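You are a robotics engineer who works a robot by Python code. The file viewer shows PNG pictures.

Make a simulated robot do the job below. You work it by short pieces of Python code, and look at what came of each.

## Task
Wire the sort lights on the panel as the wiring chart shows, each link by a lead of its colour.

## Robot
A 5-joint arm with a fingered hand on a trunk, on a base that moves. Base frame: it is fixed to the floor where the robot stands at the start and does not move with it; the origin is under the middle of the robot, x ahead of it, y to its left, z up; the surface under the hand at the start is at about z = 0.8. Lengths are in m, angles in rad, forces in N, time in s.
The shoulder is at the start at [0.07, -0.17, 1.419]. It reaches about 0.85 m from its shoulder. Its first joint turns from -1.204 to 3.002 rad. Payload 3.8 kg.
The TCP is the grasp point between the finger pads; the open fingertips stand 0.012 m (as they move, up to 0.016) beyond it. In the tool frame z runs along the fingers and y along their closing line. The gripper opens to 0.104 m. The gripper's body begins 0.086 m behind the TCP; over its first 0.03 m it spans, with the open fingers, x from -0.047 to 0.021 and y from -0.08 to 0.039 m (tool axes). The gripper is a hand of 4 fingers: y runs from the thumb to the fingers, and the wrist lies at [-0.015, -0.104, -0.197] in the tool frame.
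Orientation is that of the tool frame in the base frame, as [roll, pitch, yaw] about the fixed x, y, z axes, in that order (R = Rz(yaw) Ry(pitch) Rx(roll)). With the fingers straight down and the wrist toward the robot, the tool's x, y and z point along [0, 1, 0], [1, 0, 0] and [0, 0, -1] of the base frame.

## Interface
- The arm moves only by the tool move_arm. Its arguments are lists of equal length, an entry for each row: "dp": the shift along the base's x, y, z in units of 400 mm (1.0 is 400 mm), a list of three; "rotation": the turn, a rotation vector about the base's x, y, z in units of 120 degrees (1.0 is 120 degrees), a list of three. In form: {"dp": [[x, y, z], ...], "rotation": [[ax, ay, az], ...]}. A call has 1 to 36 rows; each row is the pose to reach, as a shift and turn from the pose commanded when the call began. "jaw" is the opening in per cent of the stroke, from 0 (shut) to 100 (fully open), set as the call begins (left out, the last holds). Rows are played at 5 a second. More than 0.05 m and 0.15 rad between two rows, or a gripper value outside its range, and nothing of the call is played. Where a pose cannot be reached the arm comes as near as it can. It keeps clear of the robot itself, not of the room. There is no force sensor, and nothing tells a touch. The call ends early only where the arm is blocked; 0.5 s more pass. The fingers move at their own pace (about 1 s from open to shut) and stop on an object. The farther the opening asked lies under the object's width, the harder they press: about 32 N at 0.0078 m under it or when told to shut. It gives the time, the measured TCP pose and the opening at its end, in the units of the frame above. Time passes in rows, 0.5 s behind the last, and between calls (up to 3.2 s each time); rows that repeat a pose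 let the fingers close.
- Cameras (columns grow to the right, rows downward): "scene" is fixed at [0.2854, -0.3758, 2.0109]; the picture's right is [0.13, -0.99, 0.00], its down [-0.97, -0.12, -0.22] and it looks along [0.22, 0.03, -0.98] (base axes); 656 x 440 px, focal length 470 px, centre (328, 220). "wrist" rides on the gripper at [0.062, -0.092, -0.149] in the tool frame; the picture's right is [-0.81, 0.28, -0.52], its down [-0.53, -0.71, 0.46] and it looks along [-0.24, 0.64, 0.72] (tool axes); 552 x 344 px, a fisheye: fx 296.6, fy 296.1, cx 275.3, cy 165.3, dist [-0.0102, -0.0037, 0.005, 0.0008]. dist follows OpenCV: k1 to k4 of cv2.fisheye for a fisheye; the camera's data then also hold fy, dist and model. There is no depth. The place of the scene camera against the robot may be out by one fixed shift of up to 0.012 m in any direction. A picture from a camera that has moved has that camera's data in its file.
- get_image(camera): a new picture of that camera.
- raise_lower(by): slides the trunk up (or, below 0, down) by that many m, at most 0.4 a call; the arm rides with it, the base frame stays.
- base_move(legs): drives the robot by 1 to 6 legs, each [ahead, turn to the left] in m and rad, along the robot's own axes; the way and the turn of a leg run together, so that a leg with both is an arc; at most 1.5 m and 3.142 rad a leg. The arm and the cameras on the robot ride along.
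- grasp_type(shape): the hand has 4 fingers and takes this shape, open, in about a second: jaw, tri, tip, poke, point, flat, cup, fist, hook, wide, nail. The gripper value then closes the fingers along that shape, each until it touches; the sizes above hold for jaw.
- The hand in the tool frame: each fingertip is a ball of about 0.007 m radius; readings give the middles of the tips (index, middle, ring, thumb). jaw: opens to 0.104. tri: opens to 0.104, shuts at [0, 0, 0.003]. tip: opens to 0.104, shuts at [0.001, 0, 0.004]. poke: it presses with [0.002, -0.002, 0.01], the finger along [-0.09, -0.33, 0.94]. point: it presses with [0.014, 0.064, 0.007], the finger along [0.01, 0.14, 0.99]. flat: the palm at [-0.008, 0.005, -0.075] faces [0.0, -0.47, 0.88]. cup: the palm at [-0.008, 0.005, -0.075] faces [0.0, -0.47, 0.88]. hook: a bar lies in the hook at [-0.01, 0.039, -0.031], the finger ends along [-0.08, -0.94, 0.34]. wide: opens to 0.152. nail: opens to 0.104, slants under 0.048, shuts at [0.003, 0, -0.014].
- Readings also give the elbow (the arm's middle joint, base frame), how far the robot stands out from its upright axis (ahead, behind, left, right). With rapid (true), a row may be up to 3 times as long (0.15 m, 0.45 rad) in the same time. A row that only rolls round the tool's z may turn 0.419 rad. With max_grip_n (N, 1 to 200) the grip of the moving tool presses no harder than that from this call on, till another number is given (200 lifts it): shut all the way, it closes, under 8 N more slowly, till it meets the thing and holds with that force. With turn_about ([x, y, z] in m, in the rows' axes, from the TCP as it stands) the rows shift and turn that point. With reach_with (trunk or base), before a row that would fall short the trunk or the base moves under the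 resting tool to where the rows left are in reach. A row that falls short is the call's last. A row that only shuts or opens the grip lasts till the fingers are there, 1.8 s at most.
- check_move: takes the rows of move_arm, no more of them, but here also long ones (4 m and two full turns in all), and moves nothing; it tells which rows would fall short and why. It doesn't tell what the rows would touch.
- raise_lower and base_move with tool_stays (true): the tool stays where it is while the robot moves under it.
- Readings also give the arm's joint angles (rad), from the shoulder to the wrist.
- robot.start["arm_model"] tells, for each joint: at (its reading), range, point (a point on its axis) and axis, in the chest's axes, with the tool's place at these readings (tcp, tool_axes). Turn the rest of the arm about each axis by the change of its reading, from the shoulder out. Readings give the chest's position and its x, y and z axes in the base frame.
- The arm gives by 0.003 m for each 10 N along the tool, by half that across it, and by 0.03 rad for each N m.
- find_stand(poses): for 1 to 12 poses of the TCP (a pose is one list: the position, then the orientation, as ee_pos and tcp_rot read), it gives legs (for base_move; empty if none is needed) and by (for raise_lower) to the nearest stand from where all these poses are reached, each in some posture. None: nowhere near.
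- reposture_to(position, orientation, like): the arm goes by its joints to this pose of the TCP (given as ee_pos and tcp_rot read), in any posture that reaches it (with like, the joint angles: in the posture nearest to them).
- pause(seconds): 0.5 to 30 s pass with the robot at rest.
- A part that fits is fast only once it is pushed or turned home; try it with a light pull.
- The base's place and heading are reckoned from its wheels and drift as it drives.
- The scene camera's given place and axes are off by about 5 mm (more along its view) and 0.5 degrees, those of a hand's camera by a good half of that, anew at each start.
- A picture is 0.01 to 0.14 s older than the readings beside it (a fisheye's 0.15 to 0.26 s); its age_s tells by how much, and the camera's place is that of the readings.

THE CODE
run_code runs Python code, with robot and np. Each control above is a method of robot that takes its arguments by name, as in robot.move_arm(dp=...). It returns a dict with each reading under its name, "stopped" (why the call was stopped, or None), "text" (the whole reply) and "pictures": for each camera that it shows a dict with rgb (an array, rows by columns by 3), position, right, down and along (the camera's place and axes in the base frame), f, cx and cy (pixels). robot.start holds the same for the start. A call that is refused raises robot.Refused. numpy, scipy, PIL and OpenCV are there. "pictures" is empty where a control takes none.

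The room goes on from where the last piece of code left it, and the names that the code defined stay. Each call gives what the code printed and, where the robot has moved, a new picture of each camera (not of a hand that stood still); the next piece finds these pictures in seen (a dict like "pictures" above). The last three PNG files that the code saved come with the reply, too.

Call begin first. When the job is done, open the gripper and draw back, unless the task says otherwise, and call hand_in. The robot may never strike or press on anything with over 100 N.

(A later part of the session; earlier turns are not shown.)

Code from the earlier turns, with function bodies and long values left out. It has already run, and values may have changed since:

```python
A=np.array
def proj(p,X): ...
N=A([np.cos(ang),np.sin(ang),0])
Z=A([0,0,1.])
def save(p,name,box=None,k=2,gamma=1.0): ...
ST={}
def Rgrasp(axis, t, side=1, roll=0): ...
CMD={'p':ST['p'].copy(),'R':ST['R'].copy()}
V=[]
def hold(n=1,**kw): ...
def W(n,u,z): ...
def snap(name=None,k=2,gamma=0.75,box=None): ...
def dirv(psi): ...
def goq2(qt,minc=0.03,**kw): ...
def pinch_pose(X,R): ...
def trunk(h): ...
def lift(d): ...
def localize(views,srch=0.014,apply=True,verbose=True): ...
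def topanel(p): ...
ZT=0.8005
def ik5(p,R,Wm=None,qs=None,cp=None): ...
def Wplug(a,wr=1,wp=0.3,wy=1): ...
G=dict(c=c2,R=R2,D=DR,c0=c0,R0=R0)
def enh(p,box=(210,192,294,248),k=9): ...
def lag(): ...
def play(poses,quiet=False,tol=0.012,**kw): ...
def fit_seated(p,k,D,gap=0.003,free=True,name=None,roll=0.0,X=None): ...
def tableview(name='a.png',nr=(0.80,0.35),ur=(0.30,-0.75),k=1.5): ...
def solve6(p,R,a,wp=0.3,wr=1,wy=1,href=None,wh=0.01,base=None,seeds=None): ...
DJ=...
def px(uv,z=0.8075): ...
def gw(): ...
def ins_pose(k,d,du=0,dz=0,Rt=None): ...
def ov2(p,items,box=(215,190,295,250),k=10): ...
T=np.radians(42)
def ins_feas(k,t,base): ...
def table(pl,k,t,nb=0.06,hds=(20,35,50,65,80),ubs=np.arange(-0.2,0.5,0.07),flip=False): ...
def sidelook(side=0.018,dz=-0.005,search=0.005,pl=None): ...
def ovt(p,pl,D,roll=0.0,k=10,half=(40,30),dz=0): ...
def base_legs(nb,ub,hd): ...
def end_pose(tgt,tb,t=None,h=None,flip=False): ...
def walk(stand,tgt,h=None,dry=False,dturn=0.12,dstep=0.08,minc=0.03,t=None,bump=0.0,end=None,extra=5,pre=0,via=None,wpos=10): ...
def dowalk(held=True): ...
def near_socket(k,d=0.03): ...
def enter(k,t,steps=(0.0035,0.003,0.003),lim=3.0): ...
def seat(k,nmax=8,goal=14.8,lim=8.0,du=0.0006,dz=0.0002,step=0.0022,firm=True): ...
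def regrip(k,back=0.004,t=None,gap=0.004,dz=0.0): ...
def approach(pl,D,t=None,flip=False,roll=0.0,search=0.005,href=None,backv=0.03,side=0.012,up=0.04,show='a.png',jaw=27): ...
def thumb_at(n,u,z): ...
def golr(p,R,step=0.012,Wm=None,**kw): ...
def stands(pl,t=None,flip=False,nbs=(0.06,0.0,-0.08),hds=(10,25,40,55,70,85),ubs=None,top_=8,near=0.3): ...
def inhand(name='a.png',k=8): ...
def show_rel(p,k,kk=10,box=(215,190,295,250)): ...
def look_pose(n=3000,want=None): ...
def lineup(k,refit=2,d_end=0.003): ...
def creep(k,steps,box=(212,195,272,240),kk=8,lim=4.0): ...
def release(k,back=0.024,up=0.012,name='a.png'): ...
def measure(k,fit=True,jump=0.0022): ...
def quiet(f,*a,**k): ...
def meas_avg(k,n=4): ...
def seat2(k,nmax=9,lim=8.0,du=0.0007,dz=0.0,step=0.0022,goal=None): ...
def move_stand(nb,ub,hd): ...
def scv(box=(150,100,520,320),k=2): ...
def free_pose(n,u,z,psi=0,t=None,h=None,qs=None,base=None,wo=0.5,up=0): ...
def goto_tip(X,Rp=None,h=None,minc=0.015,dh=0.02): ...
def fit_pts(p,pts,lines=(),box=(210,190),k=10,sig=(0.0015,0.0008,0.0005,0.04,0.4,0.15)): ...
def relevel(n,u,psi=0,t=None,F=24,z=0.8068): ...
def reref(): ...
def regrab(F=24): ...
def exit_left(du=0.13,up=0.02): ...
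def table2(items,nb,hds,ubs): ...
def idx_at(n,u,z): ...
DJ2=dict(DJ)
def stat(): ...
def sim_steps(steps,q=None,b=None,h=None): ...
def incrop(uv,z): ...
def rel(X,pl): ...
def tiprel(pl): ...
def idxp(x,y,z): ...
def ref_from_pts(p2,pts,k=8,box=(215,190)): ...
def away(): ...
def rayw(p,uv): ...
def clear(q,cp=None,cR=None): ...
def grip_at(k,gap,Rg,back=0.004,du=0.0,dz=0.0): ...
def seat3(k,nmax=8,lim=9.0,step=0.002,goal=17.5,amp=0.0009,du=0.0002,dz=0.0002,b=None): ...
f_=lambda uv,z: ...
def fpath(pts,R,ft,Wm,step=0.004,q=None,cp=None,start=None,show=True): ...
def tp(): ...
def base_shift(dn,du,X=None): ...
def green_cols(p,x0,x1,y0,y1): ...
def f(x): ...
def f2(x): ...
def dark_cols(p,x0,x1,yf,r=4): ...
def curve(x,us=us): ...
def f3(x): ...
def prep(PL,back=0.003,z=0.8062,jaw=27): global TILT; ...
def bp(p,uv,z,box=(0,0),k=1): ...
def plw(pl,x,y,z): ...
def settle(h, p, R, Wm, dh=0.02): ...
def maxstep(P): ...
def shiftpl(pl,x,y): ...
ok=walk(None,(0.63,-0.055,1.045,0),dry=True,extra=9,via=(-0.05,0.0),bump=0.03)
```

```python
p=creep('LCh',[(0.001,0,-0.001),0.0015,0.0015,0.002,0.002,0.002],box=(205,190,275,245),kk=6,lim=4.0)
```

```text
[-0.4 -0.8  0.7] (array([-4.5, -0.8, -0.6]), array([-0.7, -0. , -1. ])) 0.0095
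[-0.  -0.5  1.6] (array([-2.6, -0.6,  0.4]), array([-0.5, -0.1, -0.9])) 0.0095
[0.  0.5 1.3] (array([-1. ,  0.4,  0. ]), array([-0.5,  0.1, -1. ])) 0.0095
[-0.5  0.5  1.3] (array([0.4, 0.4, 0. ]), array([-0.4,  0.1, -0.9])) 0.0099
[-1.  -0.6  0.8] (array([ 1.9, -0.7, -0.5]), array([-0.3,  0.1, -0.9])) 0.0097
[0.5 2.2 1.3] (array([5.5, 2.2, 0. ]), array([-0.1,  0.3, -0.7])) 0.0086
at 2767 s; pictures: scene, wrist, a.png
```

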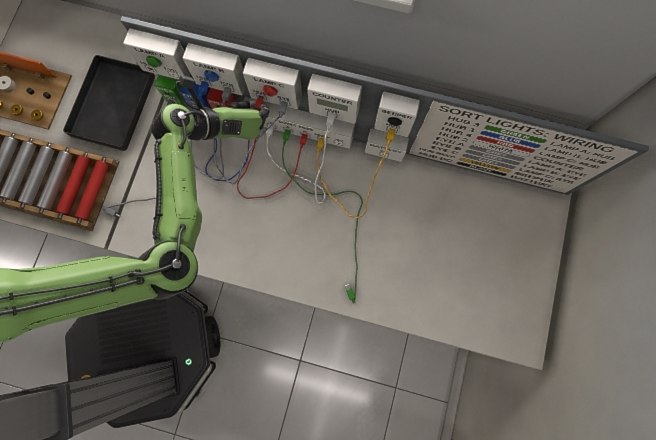

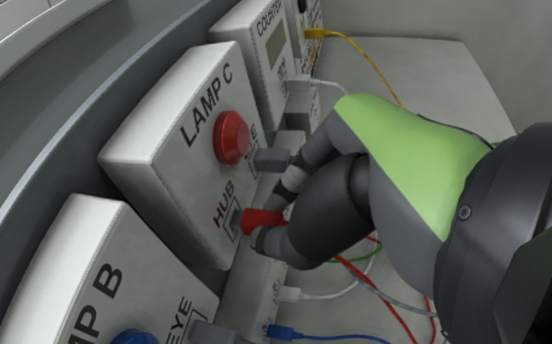

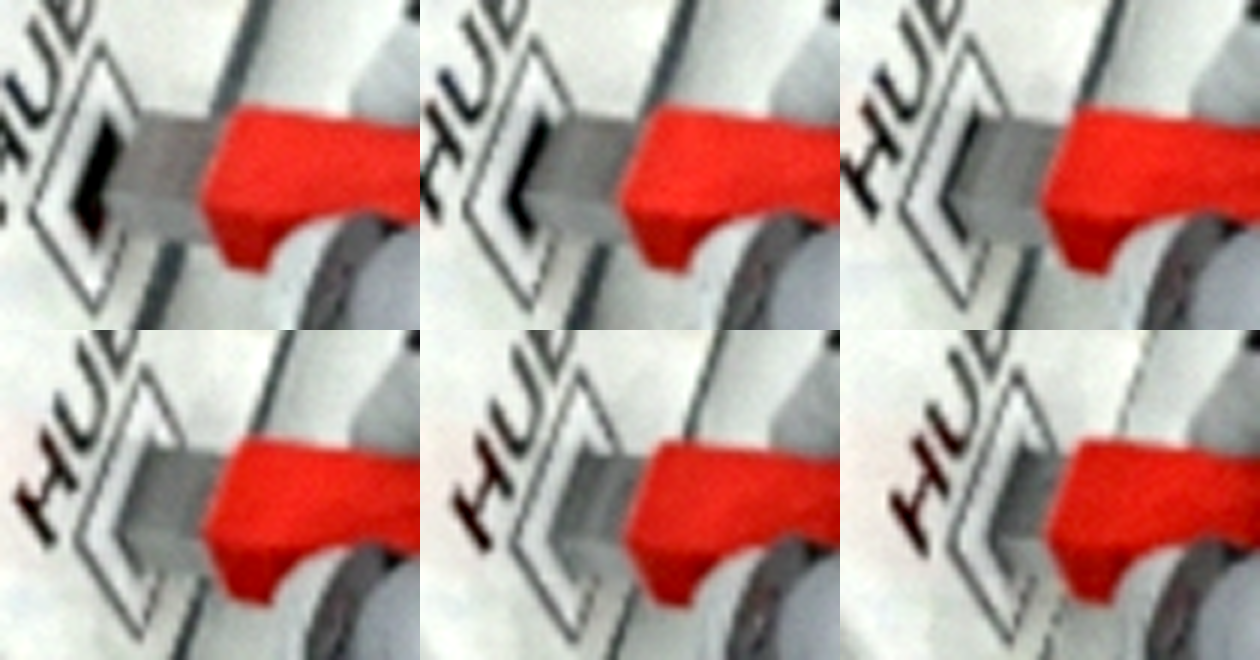

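```python
p=creep('LCh',[0.0015,0.0015],box=(205,190,275,245),kk=6,lim=2.0)
g=regrip('LCh',gap=0.005); print(g)
```

```text
[-0.7  2.1  1.1] (array([ 5.8,  2. , -0.2]), array([-0.1,  0.3, -0.7])) 0.0086
[-0.7  0.8  1.1] (array([ 7.2,  0.7, -0.2]), array([-0.1,  0.3, -0.7])) 0.0086
no socket seen
LCh gap mm 5.9 off [ 0.5 -0.3] pitch,yaw [-0.3 -0.3] cost 0.13
regripped 0.0076 [0.4 0.5 1.1] (array([ 5.4, -0.1,  0.1]), array([-0.2, -0.1, -0.1]))
0.005854247290074564
at 2776 s; pictures: scene, wrist, a.png, b.png
```

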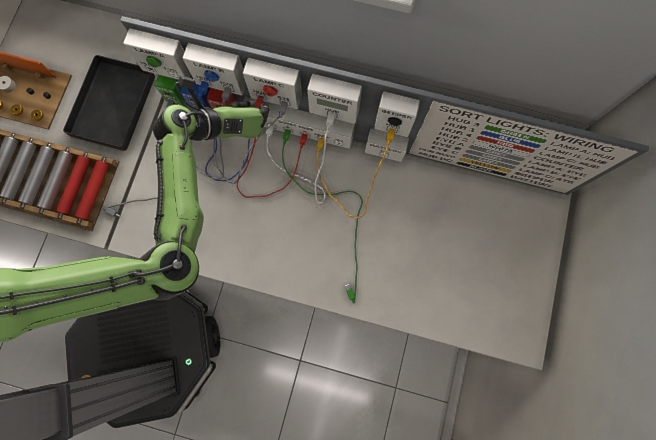

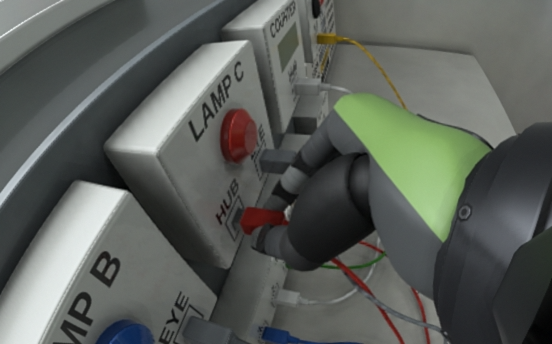

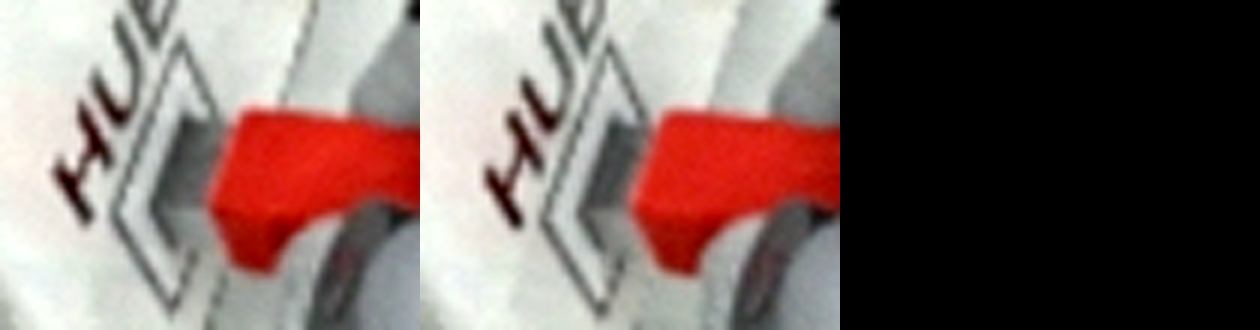

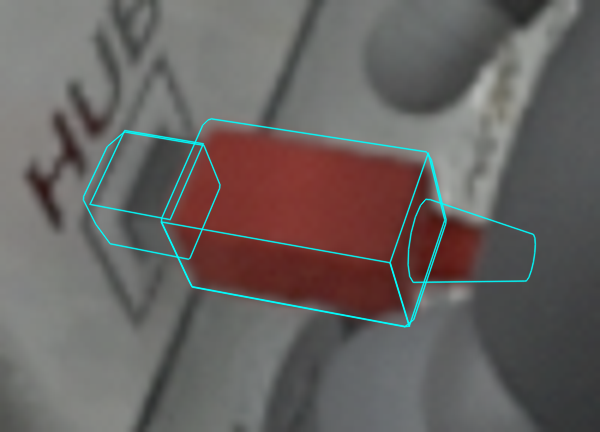

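```python
p=seat3('LCh',nmax=9,lim=8.5,goal=14.0)
save(enh(p,box=(190,160,320,270),k=6),'b.png',k=1)
```

```text
[-0.2  0.3  1.8] [6.7 0.  0.9] 0.008
[-2.   0.7  1.2] [7.  0.5 0.4] 0.008
[-3.8 -0.2  1.3] [ 7.1 -0.2  0.7] 0.0073
[-4.3 -0.5  0.3] [ 8.7 -0.3 -0.2] 0.0081
[-3.5  0.5 -0.3] [11.4  1.1 -0.5] 0.0082
[-3.5 -0.6  0.7] [13.4  0.3  0.6] 0.0082
[-5.1 -0.6  0.8] [13.8  0.3  0.9] 0.0082
[-7.5  0.5 -0.3] [13.5  1.6  0. ] 0.0082
[-7.6 -0.4 -0.2] [15.3  0.8  0.1] 0.008
at 2785 s; pictures: scene, wrist, a.png, b.png
```

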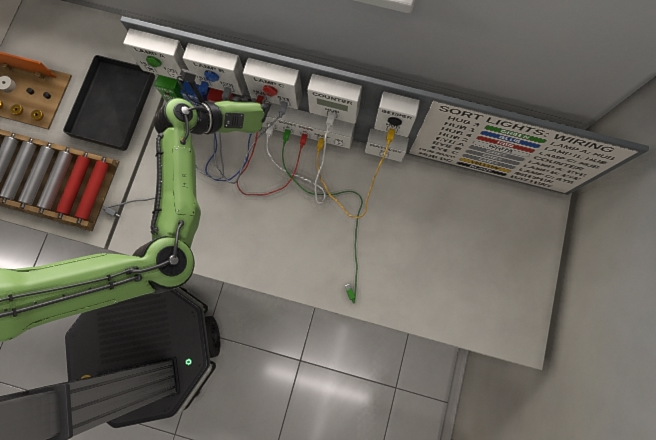

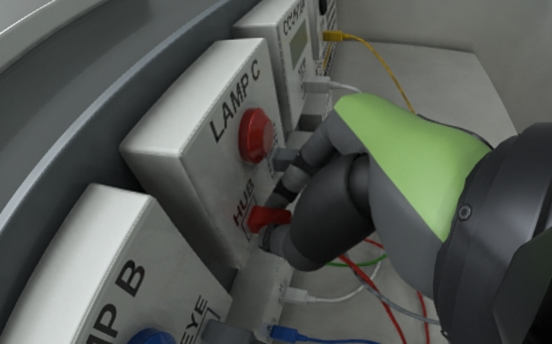

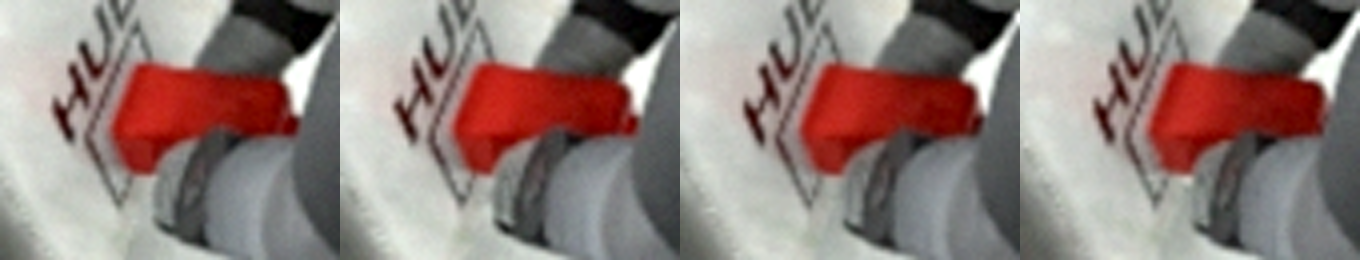

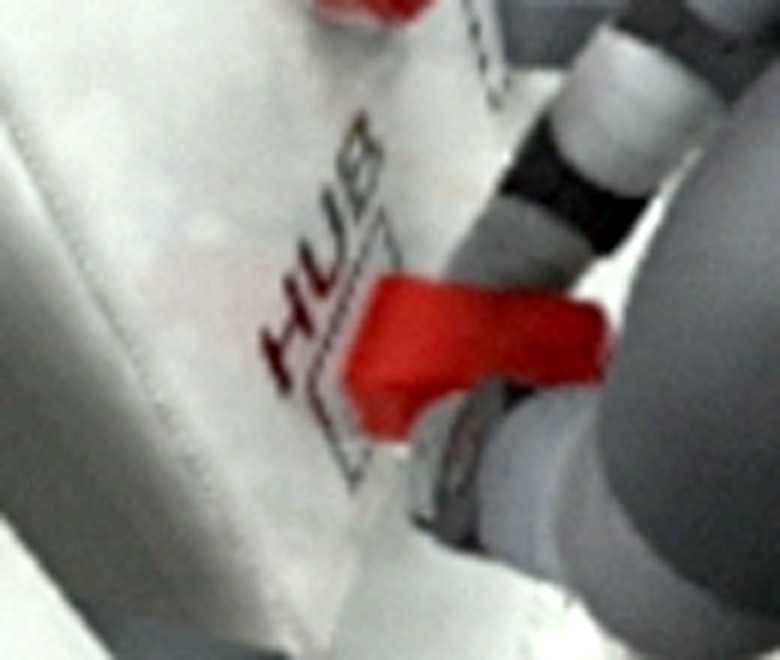

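```python
p,x=release('LCh'); print(x); x2,_=fit_seated(p,'LCe',DJ,gap=0.001)
```

```text
unloaded [-1.6  2.2  0.7]
no socket seen
LCh gap mm 0.6 off [ 0.3 -0.2] pitch,yaw [ 0.2 -0.3] cost 0.25
[ 0.0006  0.0003 -0.0002  0.0036 -0.0046]
no socket seen
LCe gap mm 0.5 off [0.  0.1] pitch,yaw [0.7 0.7] cost 0.27
at 2790 s; pictures: scene, wrist, a.png, b.png
```

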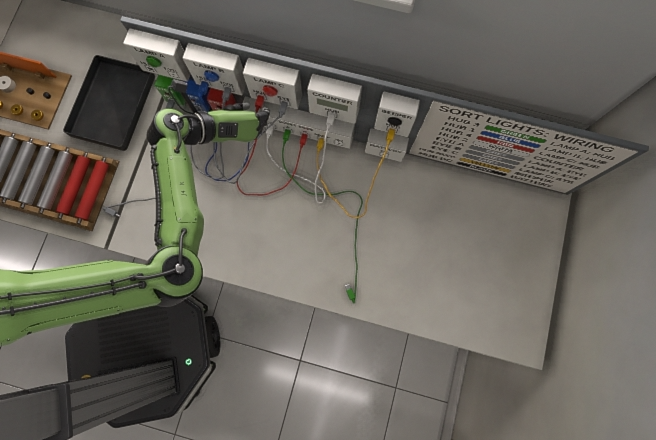

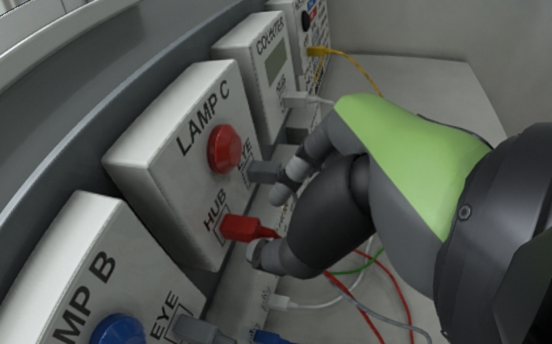

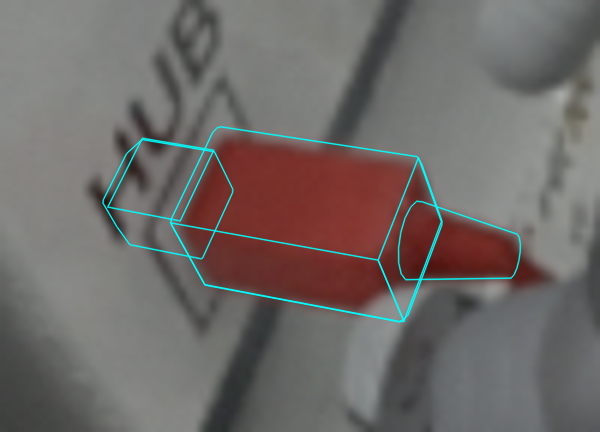

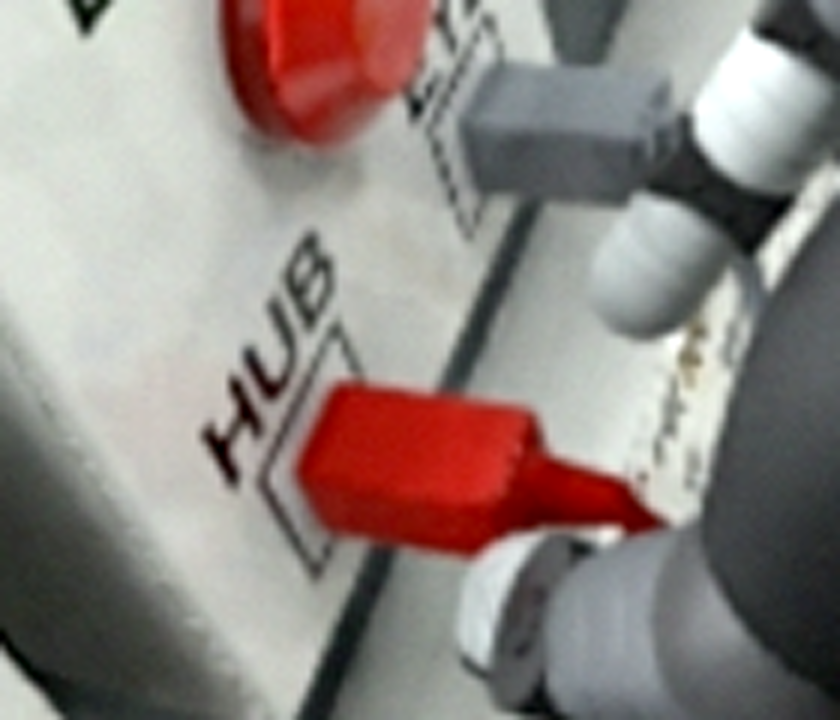

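```python
golr(CMD['p']+0.015*Z,CMD['R'],Wm=Wplug(N,1,1,1)); print(away()); stat(); sc=tableview('a.png',nr=(0.80,0.36),ur=(0.40,-0.20),k=2)
```

```text
STOP? None err [ 0.0272 -0.0294 -0.0257] [-0.1258  0.0804 -0.0944] ["out of reach, approached as far as the arm can: row 23 (row 23: the arm can't take that pose from this posture; short by 0.017 m and 0.052 rad)"]
True
tool [0.469 0.296 1.114] base [0.056 0.307 1.449] 26.1 gw 0.0288
at 2802 s; pictures: scene, wrist, a.png
```

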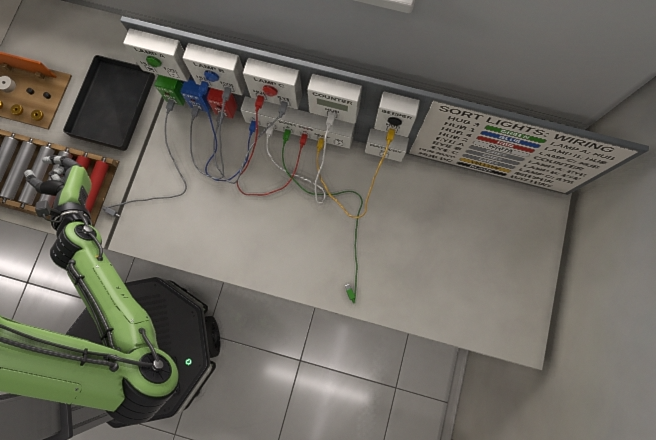

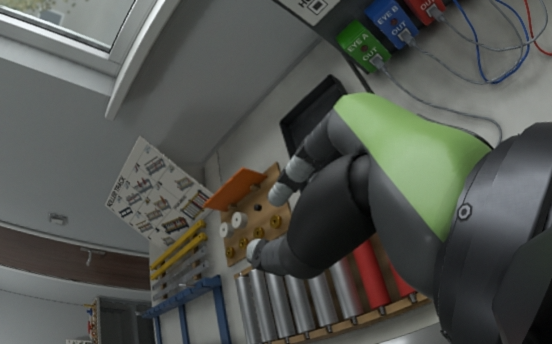

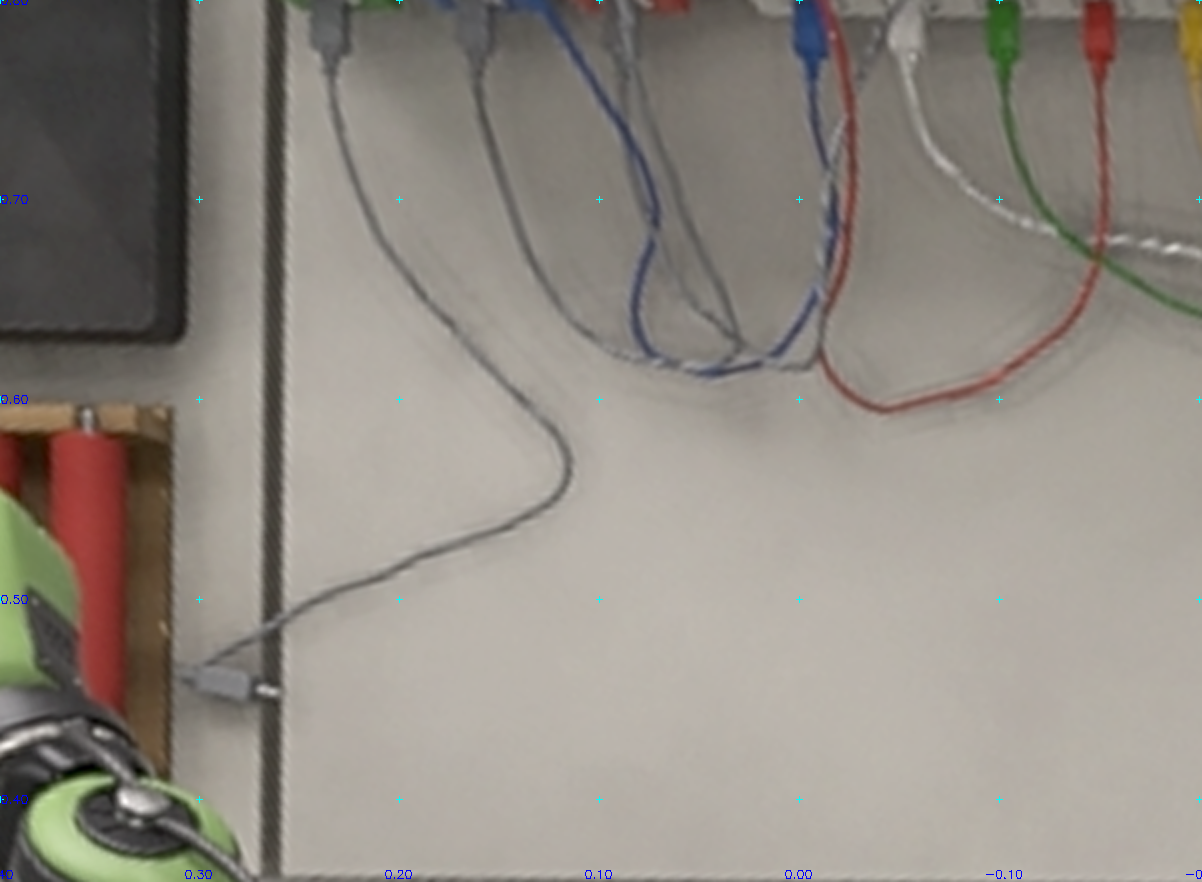

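```python
table2([(0.555,0.155,105),(0.53,0.10,105),(0.49,0.06,105),(0.46,0.20,100)],0.056,(26,),(0.307,))
```

```text
26 0.31 h 1.21 q [-0.79, 1.39, 1.76, 0.24, 2.02] e [0, 0, 0] c [0.16, 0.68] | h 1.25 q [-0.84, 1.29, 1.59, 0.42, 1.91] e [0, 0, 0] c [0.18, 0.67] | h 1.28 q [-0.89, 1.19, 1.48, 0.55, 1.8] e [0, 0, 0] c [0.22, 0.67] | h 1.25 q [-0.88, 1.1, 2.02, -0.04, 1.77] e [0, 0, 0] c [0.26, 0.67]
at 2802 s; pictures: none, as the robot has not moved
```

```python
a=dirv(np.radians(105)); Rd=Rgrasp(a,T); Wd=Wplug(a,1,0.5,0.2); X0=W(0.566,0.160,0.808)
pg,_=pinch_pose(X0,Rd); _,h,q,er=solve6(pg,Rd,a,href=1.24,wh=0.05); print(h,np.round(q,2),er)
cp=ST['cp'].copy(); cp[2]=h; qA=ik5(pg+0.04*Z-0.02*a,Rd,Wd,qs=q,cp=cp)
trunk(h+0.12); print(goq2(qA,minc=0.04,jaw=0,max_grip_n=8)); trunk(h); hold(2); print(tp(),gw())
p=snap(); save(enh(p,box=(30,60,400,320),k=3),'a.png',k=1)
```

```text
1.1987060747374125 [-0.77  1.42  1.77  0.23  2.06] [-0.0004  0.0053 -0.0007]
True
[[0.5726 0.1443 0.8499]
 [0.5654 0.137  0.8494]] -0.0051
at 2810 s; pictures: scene, wrist, a.png
```

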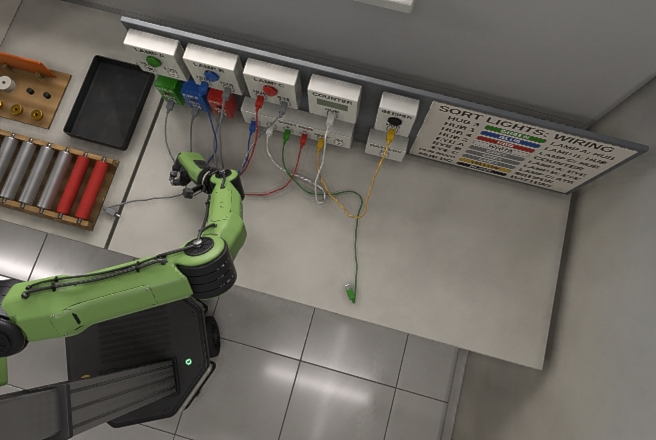

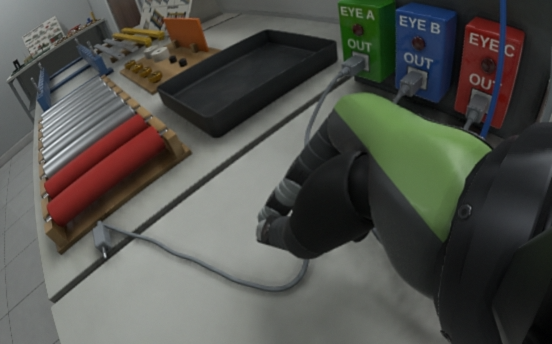

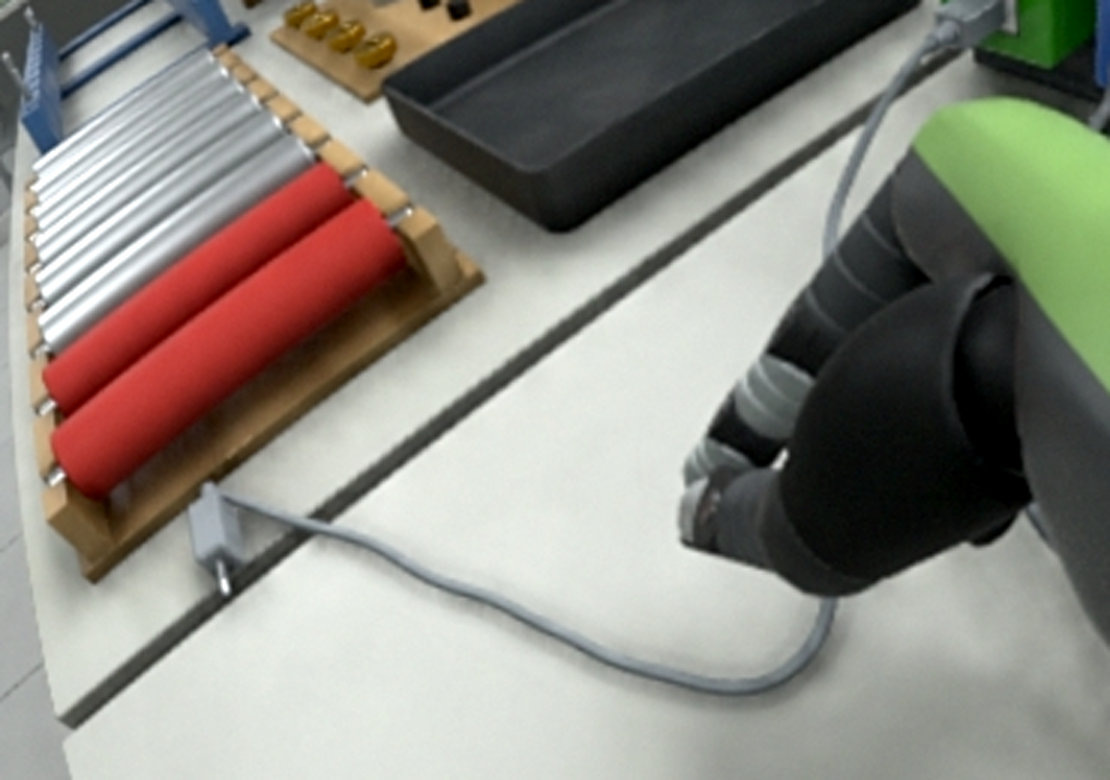

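```python
f=A(ST['r']['fingertips']); ft=(f[0]+f[3])/2
P_=fpath([X0+0.02*Z,X0+0.002*Z],Rd,ft,Wd,step=0.005); print(maxstep(P_)); play(P_); hold(1); print(tp(),lag())
zc=0.810-(tp()[:,2].min()-0.8080); print(zc)
ims=[]
for n_,u_ in ((0.566,0.160),(0.562,0.125),(0.555,0.105),(0.545,0.085)):
    P_=fpath([W(n_,u_,zc)],Rd,ft,Wd,step=0.004,show=False); play(P_); hold(1); print(tp().tolist(),lag()); p=snap(); ims.append(enh(p,box=(40,130,320,280),k=2))
save(np.vstack([np.hstack(ims[:2]),np.hstack(ims[2:])]),'a.png',k=1)
```

```text
[0.566 0.16  0.828] [-0.78  1.51  1.72  0.38  2.07] err 0.0 deg [1. 0. 7.] thumb [0.562 0.157 0.828] wrist [ 0.53 -0.02  0.96]
[0.566 0.16  0.81 ] [-0.77  1.43  1.77  0.22  2.06] err 0.0 deg [-0. -0. -0.] thumb [0.562 0.157 0.81 ] wrist [ 0.5  -0.01  0.95]
(np.float64(0.0048), np.float64(0.034))
[[0.5718 0.1629 0.8101]
 [0.5629 0.1577 0.8097]] [ 1.3  0.3 -0.1]
0.8083000000000001
[[0.5705, 0.1625, 0.8092], [0.5626, 0.1572, 0.8104]] [ 0.1 -0.   0.7]
[[0.5674, 0.1272, 0.809], [0.5596, 0.1227, 0.8094]] [ 1.2 -0.8  0.5]
[[0.5613, 0.1104, 0.8095], [0.5545, 0.1042, 0.8093]] [ 1.6  0.6 -0.1]
[[0.5533, 0.0919, 0.8082], [0.546, 0.0847, 0.8109]] [1.4 2.1 0.7]
at 2820 s; pictures: scene, wrist, a.png
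```

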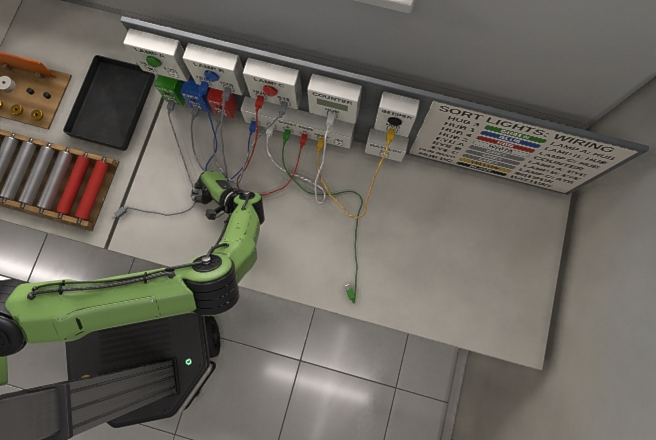

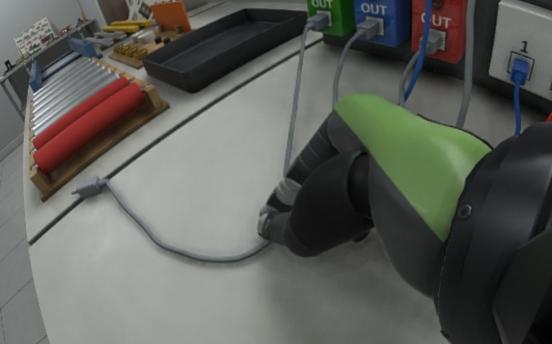

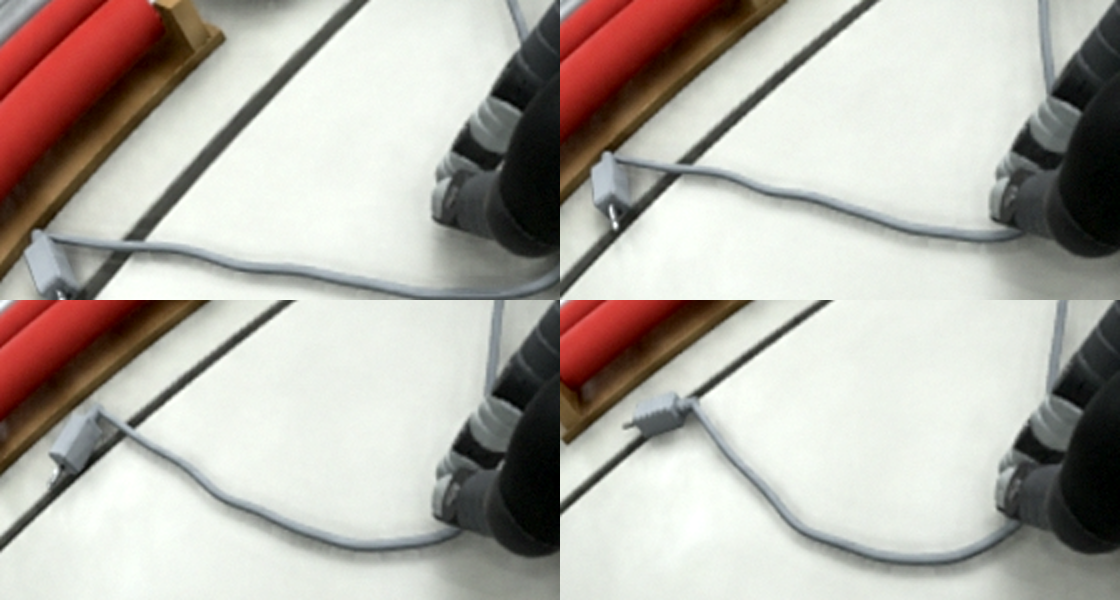

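```python
ims=[]
for n_,u_ in ((0.54,0.07),(0.535,0.055),(0.53,0.04),(0.525,0.025)):
    P_=fpath([W(n_,u_,zc)],Rd,ft,Wd,step=0.003,show=False); play(P_); hold(1); print(tp().tolist(),lag()); p=snap(); ims.append(enh(p,box=(40,130,320,280),k=2))
save(np.vstack([np.hstack(ims[:2]),np.hstack(ims[2:])]),'a.png',k=1); sc=tableview('b.png',nr=(0.80,0.36),ur=(0.36,-0.10),k=2)
```

```text
[[0.5459, 0.0764, 0.8093], [0.5399, 0.07, 0.8115]] [1.7 1.5 1.4]
[[0.5411, 0.0609, 0.8103], [0.5342, 0.0535, 0.8104]] [0.7 1.6 1.7]
[[0.5358, 0.0451, 0.8093], [0.529, 0.0373, 0.8093]] [1.  0.4 0.6]
[[0.5298, 0.0299, 0.8108], [0.5231, 0.022, 0.8108]] [0.1 0.2 2.1]
at 2827 s; pictures: scene, wrist, a.png, b.png
```

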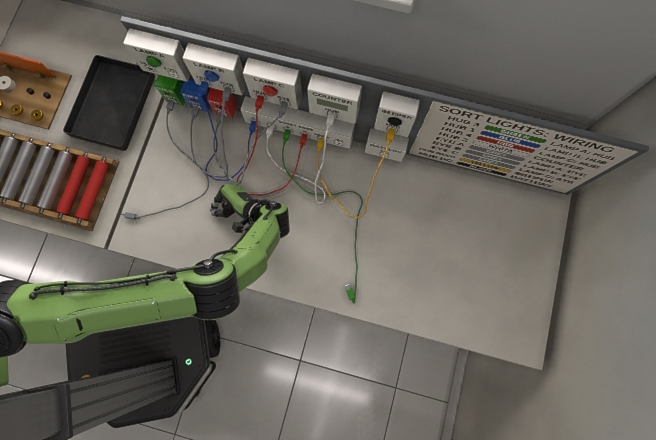

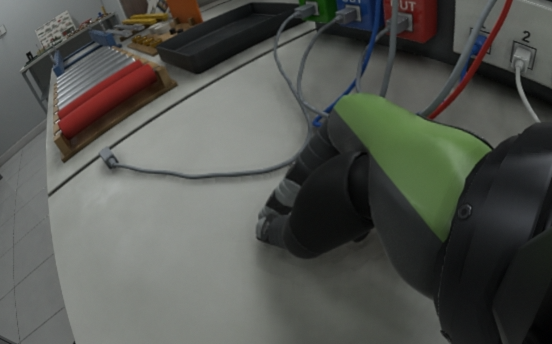

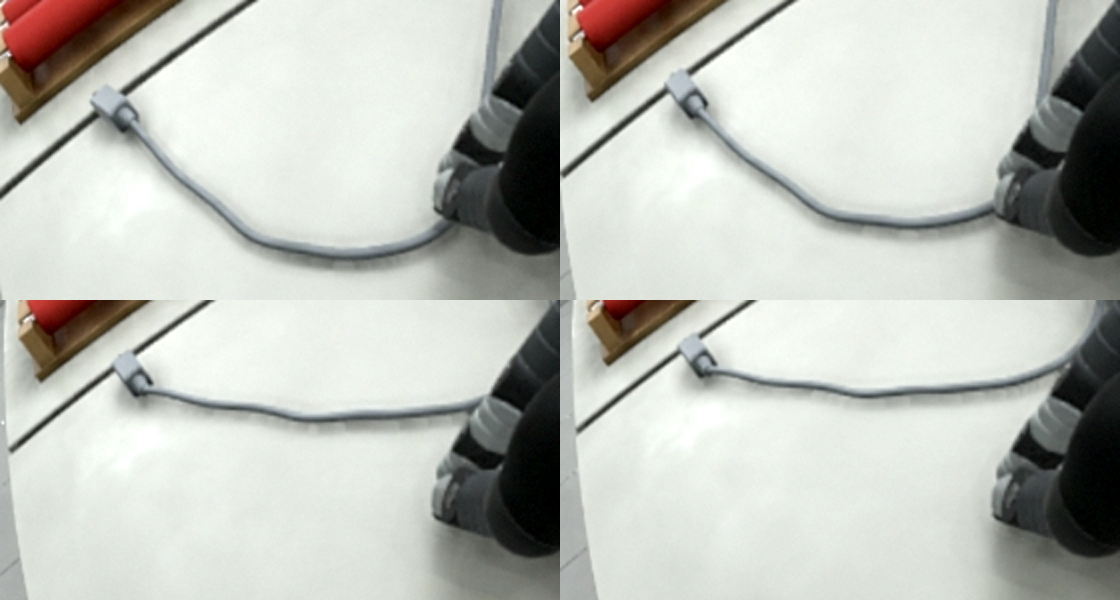

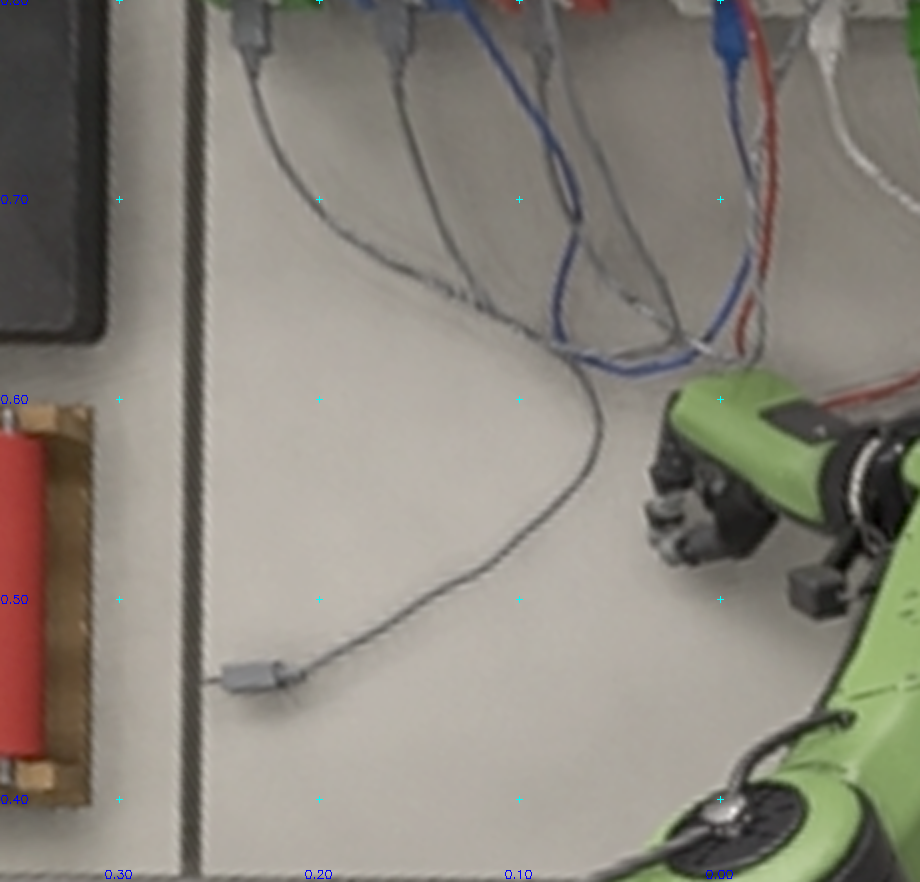

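```python
golr(CMD['p']+0.03*Z,CMD['R'],Wm=Wd); lift(0.12); hold(3,jaw=30)
table((0.461,0.234,93),'LAe',T,nb=0.056,hds=(20,26,32,38),ubs=(0.40,0.47,0.54,0.61))
```

```text
20 0.4 h 1.25 q [-0.86, 1.11, 1.95, 0.01, 1.8] e [0, 0, 0] | h 1.17 q [0.6, 0.69, 1.86, -1.9, 1.87] e [7, 0, 7]
20 0.47 h 1.29 q [-0.86, 1.1, 1.68, 0.28, 1.78] e [0, 0, 0] | h 1.17 q [0.56, 0.82, 1.8, -1.85, 1.89] e [1, 0, 1]
20 0.54 h 1.30 q [-0.86, 1.11, 1.43, 0.53, 1.8] e [0, 0, 0] | h 1.33 q [0.2, 0.86, 1.55, -1.38, 2.16] e [0, 0, 0]
20 0.61 h 1.29 q [-0.84, 1.14, 1.18, 0.77, 1.83] e [0, 0, 0] | h 1.40 q [0.16, 0.87, 1.24, -1.04, 2.19] e [0, 0, 0]
26 0.4 h 1.30 q [-0.86, 0.94, 1.77, 0.12, 1.7] e [0, 0, 0] | h 1.18 q [0.49, 0.85, 1.89, -1.96, 2.0] e [2, 0, 2]
26 0.47 h 1.33 q [-0.85, 0.95, 1.51, 0.38, 1.71] e [0, 0, 0] | h 1.33 q [0.11, 0.9, 1.68, -1.54, 2.3] e [0, 0, 0]
26 0.54 h 1.33 q [-0.84, 0.98, 1.26, 0.63, 1.74] e [0, 0, 0] | h 1.41 q [0.0, 0.92, 1.42, -1.2, 2.39] e [0, 0, 0]
26 0.61 h 1.32 q [-0.82, 1.02, 1.01, 0.87, 1.79] e [0, 0, 0] | h 1.45 q [0.02, 0.91, 1.11, -0.9, 2.38] e [0, 0, 0]
32 0.4 h 1.35 q [-0.82, 0.8, 1.57, 0.25, 1.63] e [0, 0, 0] | h 1.32 q [0.08, 0.92, 1.79, -1.7, 2.39] e [0, 0, 0]
32 0.47 h 1.37 q [-0.81, 0.82, 1.31, 0.5, 1.66] e [0, 0, 0] | h 1.41 q [-0.1, 0.94, 1.55, -1.35, 2.53] e [0, 0, 0]
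32 0.54 h 1.36 q [-0.8, 0.86, 1.06, 0.74, 1.7] e [0, 0, 0] | h 1.46 q [-0.15, 0.95, 1.29, -1.07, 2.57] e [0, 0, 0]
32 0.61 h 1.34 q [-0.78, 0.92, 0.8, 0.99, 1.75] e [0, 0, 0] | h 1.48 q [-0.13, 0.96, 1.01, -0.8, 2.56] e [-1, 0, 0]
38 0.4 h 1.40 q [-0.76, 0.66, 1.31, 0.41, 1.57] e [0, 0, 0] | h 1.41 q [-0.15, 0.95, 1.64, -1.5, 2.64] e [0, 0, 0]
38 0.47 h 1.41 q [-0.75, 0.71, 1.07, 0.65, 1.62] e [0, 0, 0] | h 1.46 q [-0.25, 0.96, 1.41, -1.21, 2.72] e [0, 0, 0]
38 0.54 h 1.39 q [-0.74, 0.76, 0.82, 0.89, 1.67] e [0, 0, 0] | h 1.48 q [-0.31, 1.0, 1.22, -0.99, 2.78] e [-1, -1, 0]
38 0.61 h 1.35 q [-0.72, 0.82, 0.56, 1.14, 1.73] e [0, 0, 0] | h 1.48 q [-0.35, 1.04, 1.01, -0.77, 2.82] e [-2, -2, 0]
at 2832 s; pictures: scene, wrist
```

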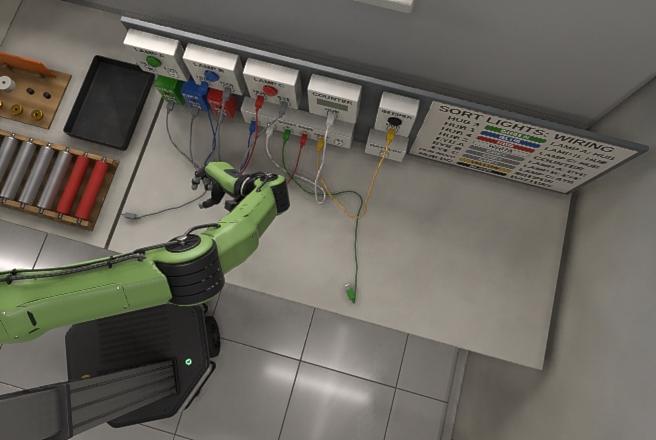

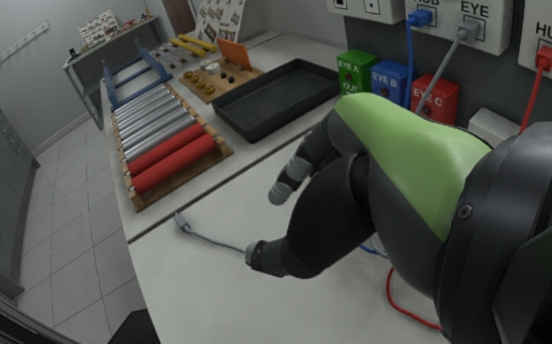

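```python
print(move_stand(0.055,0.52,26))
sc=tableview('b.png',nr=(0.80,0.36),ur=(0.36,-0.10),k=1.6)
pl=approach((0.461,0.234,93),DJ,backv=0.03,jaw=26,search=0.006); print(pl); stat()
```

```text
localize: too few 1
stand [0.058 0.52  1.469] 25.3
False
h 1.33 [-0.85  0.98  1.35  0.55  1.74] err deg [-0.  0. -0.]
plug [0.4541 0.2404 0.8072] 101.1 cost 1.02
(np.float64(0.454122286696248), np.float64(0.2403655737610183), np.float64(101.06727117485944))
tool [0.45  0.197 0.852] base [0.059 0.522 1.332] 25.3 gw 0.0271
at 2858 s; pictures: scene, wrist, b.png, a.png
```

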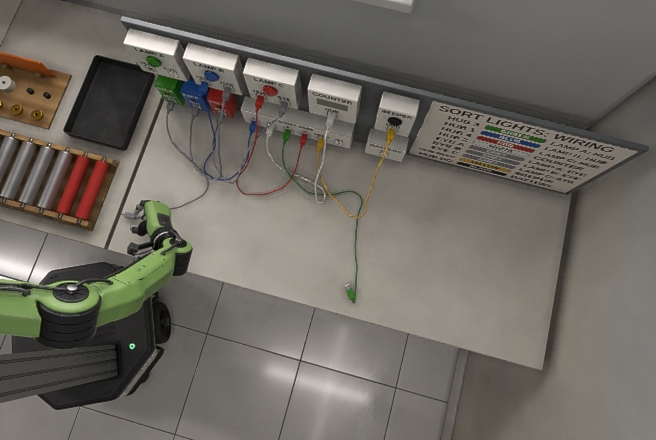

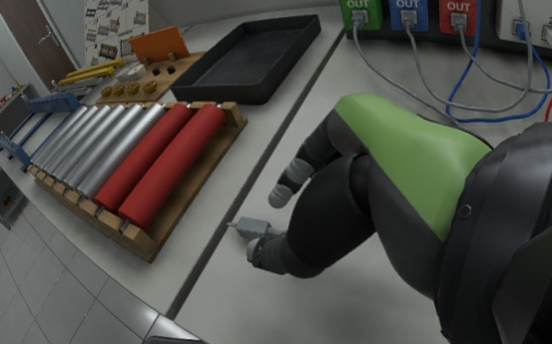

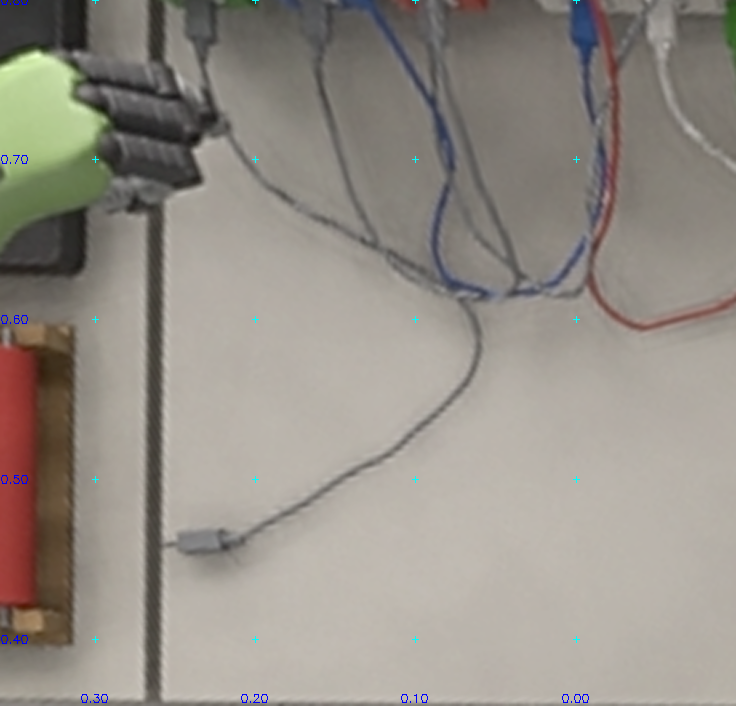

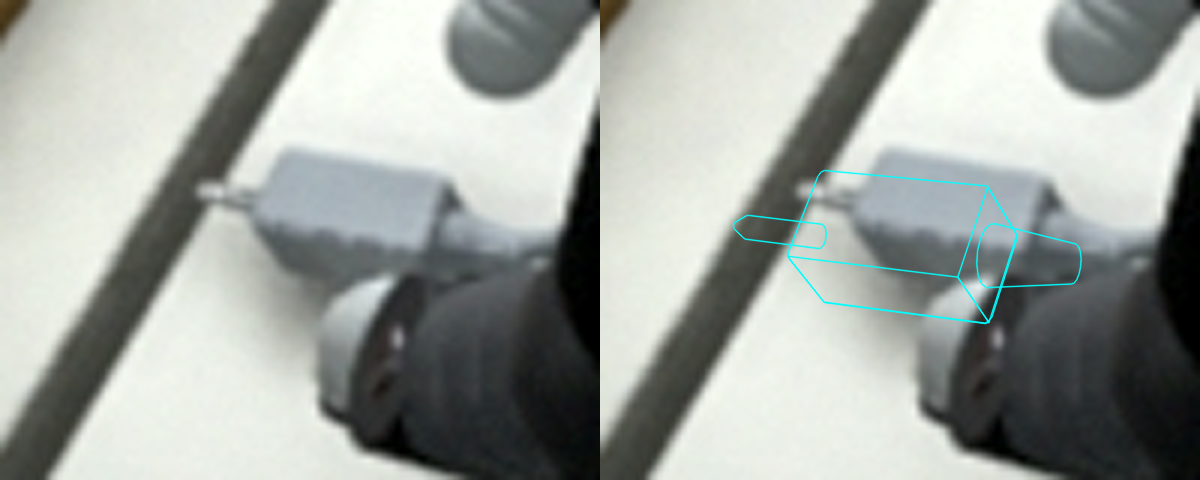

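```python
p=V[-1]; pv=topanel(p); u0=proj(pv,A([pl[0],pl[1],ZT+DJ['h']/2]))[0].astype(int); box=A((u0[0]-50,u0[1]-40))
pts=[('tip',(197,190)),('tff',(287,148)),('tfn',(253,222)),('bfn',(290,275)),('trf',(450,178)),('trn',(420,252))]
res=[]
for D_ in (DJ,DJ2):
    G['D']=D_; PL=ref_from_pts(p,pts,k=6,box=box); res.append(PL)
save(np.vstack([ovt(p,res[0],DJ,0,k=6,half=(50,30)),ovt(p,res[1],DJ2,0,k=6,half=(50,30))]),'a.png',k=1)
```

```text
[ 0.4602  0.233  96.4636] [ 0.6  0.4 -0.  -1.  -0.9  0.8 -1.4 -0.3  1.3 -1.4  0.2  1.3]
[ 0.4596  0.2324 95.9432] [ 0.7  0.5 -0.4 -0.6 -0.9  0.1 -0.8 -0.3  1.  -0.7  0.3  0.8]
at 2858 s; pictures: a.png
```

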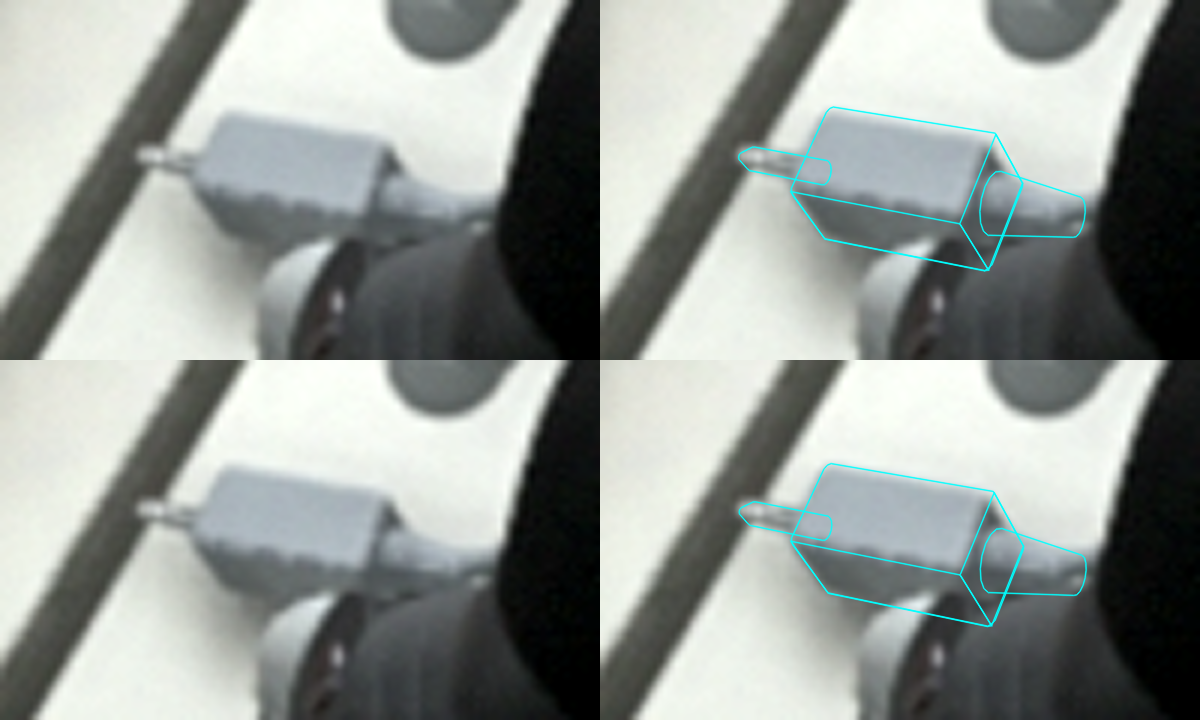

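```python
G['D']=DJ2; PL=res[1]; G['pl']=PL; G['roll']=0.0
cl=prep(PL,back=0.002,jaw=26,z=0.8068)
```

```text
re-solve [-0.6  1.9 -2.1] -> 1.32 [-0.  0. -0.]
plug [0.4596 0.2357 0.8078] 94.5 cost 0.61
down: off mm [-0.8 -1.2  1.1] deg [-0.1 -0.9  1. ] tips z [0.8082 0.8093]
tips rel [array([  1.1, -19.8]), array([ 2.2, 19.6])] z [0.8099 0.8095] gw 0.0244
plug [0.4606 0.2347 0.8078] 97.4 cost 0.27
centre [ 1.  -0.5 -1.3] [-0.2  1.   1.8]
at 2865 s; pictures: scene, wrist, a.png
```

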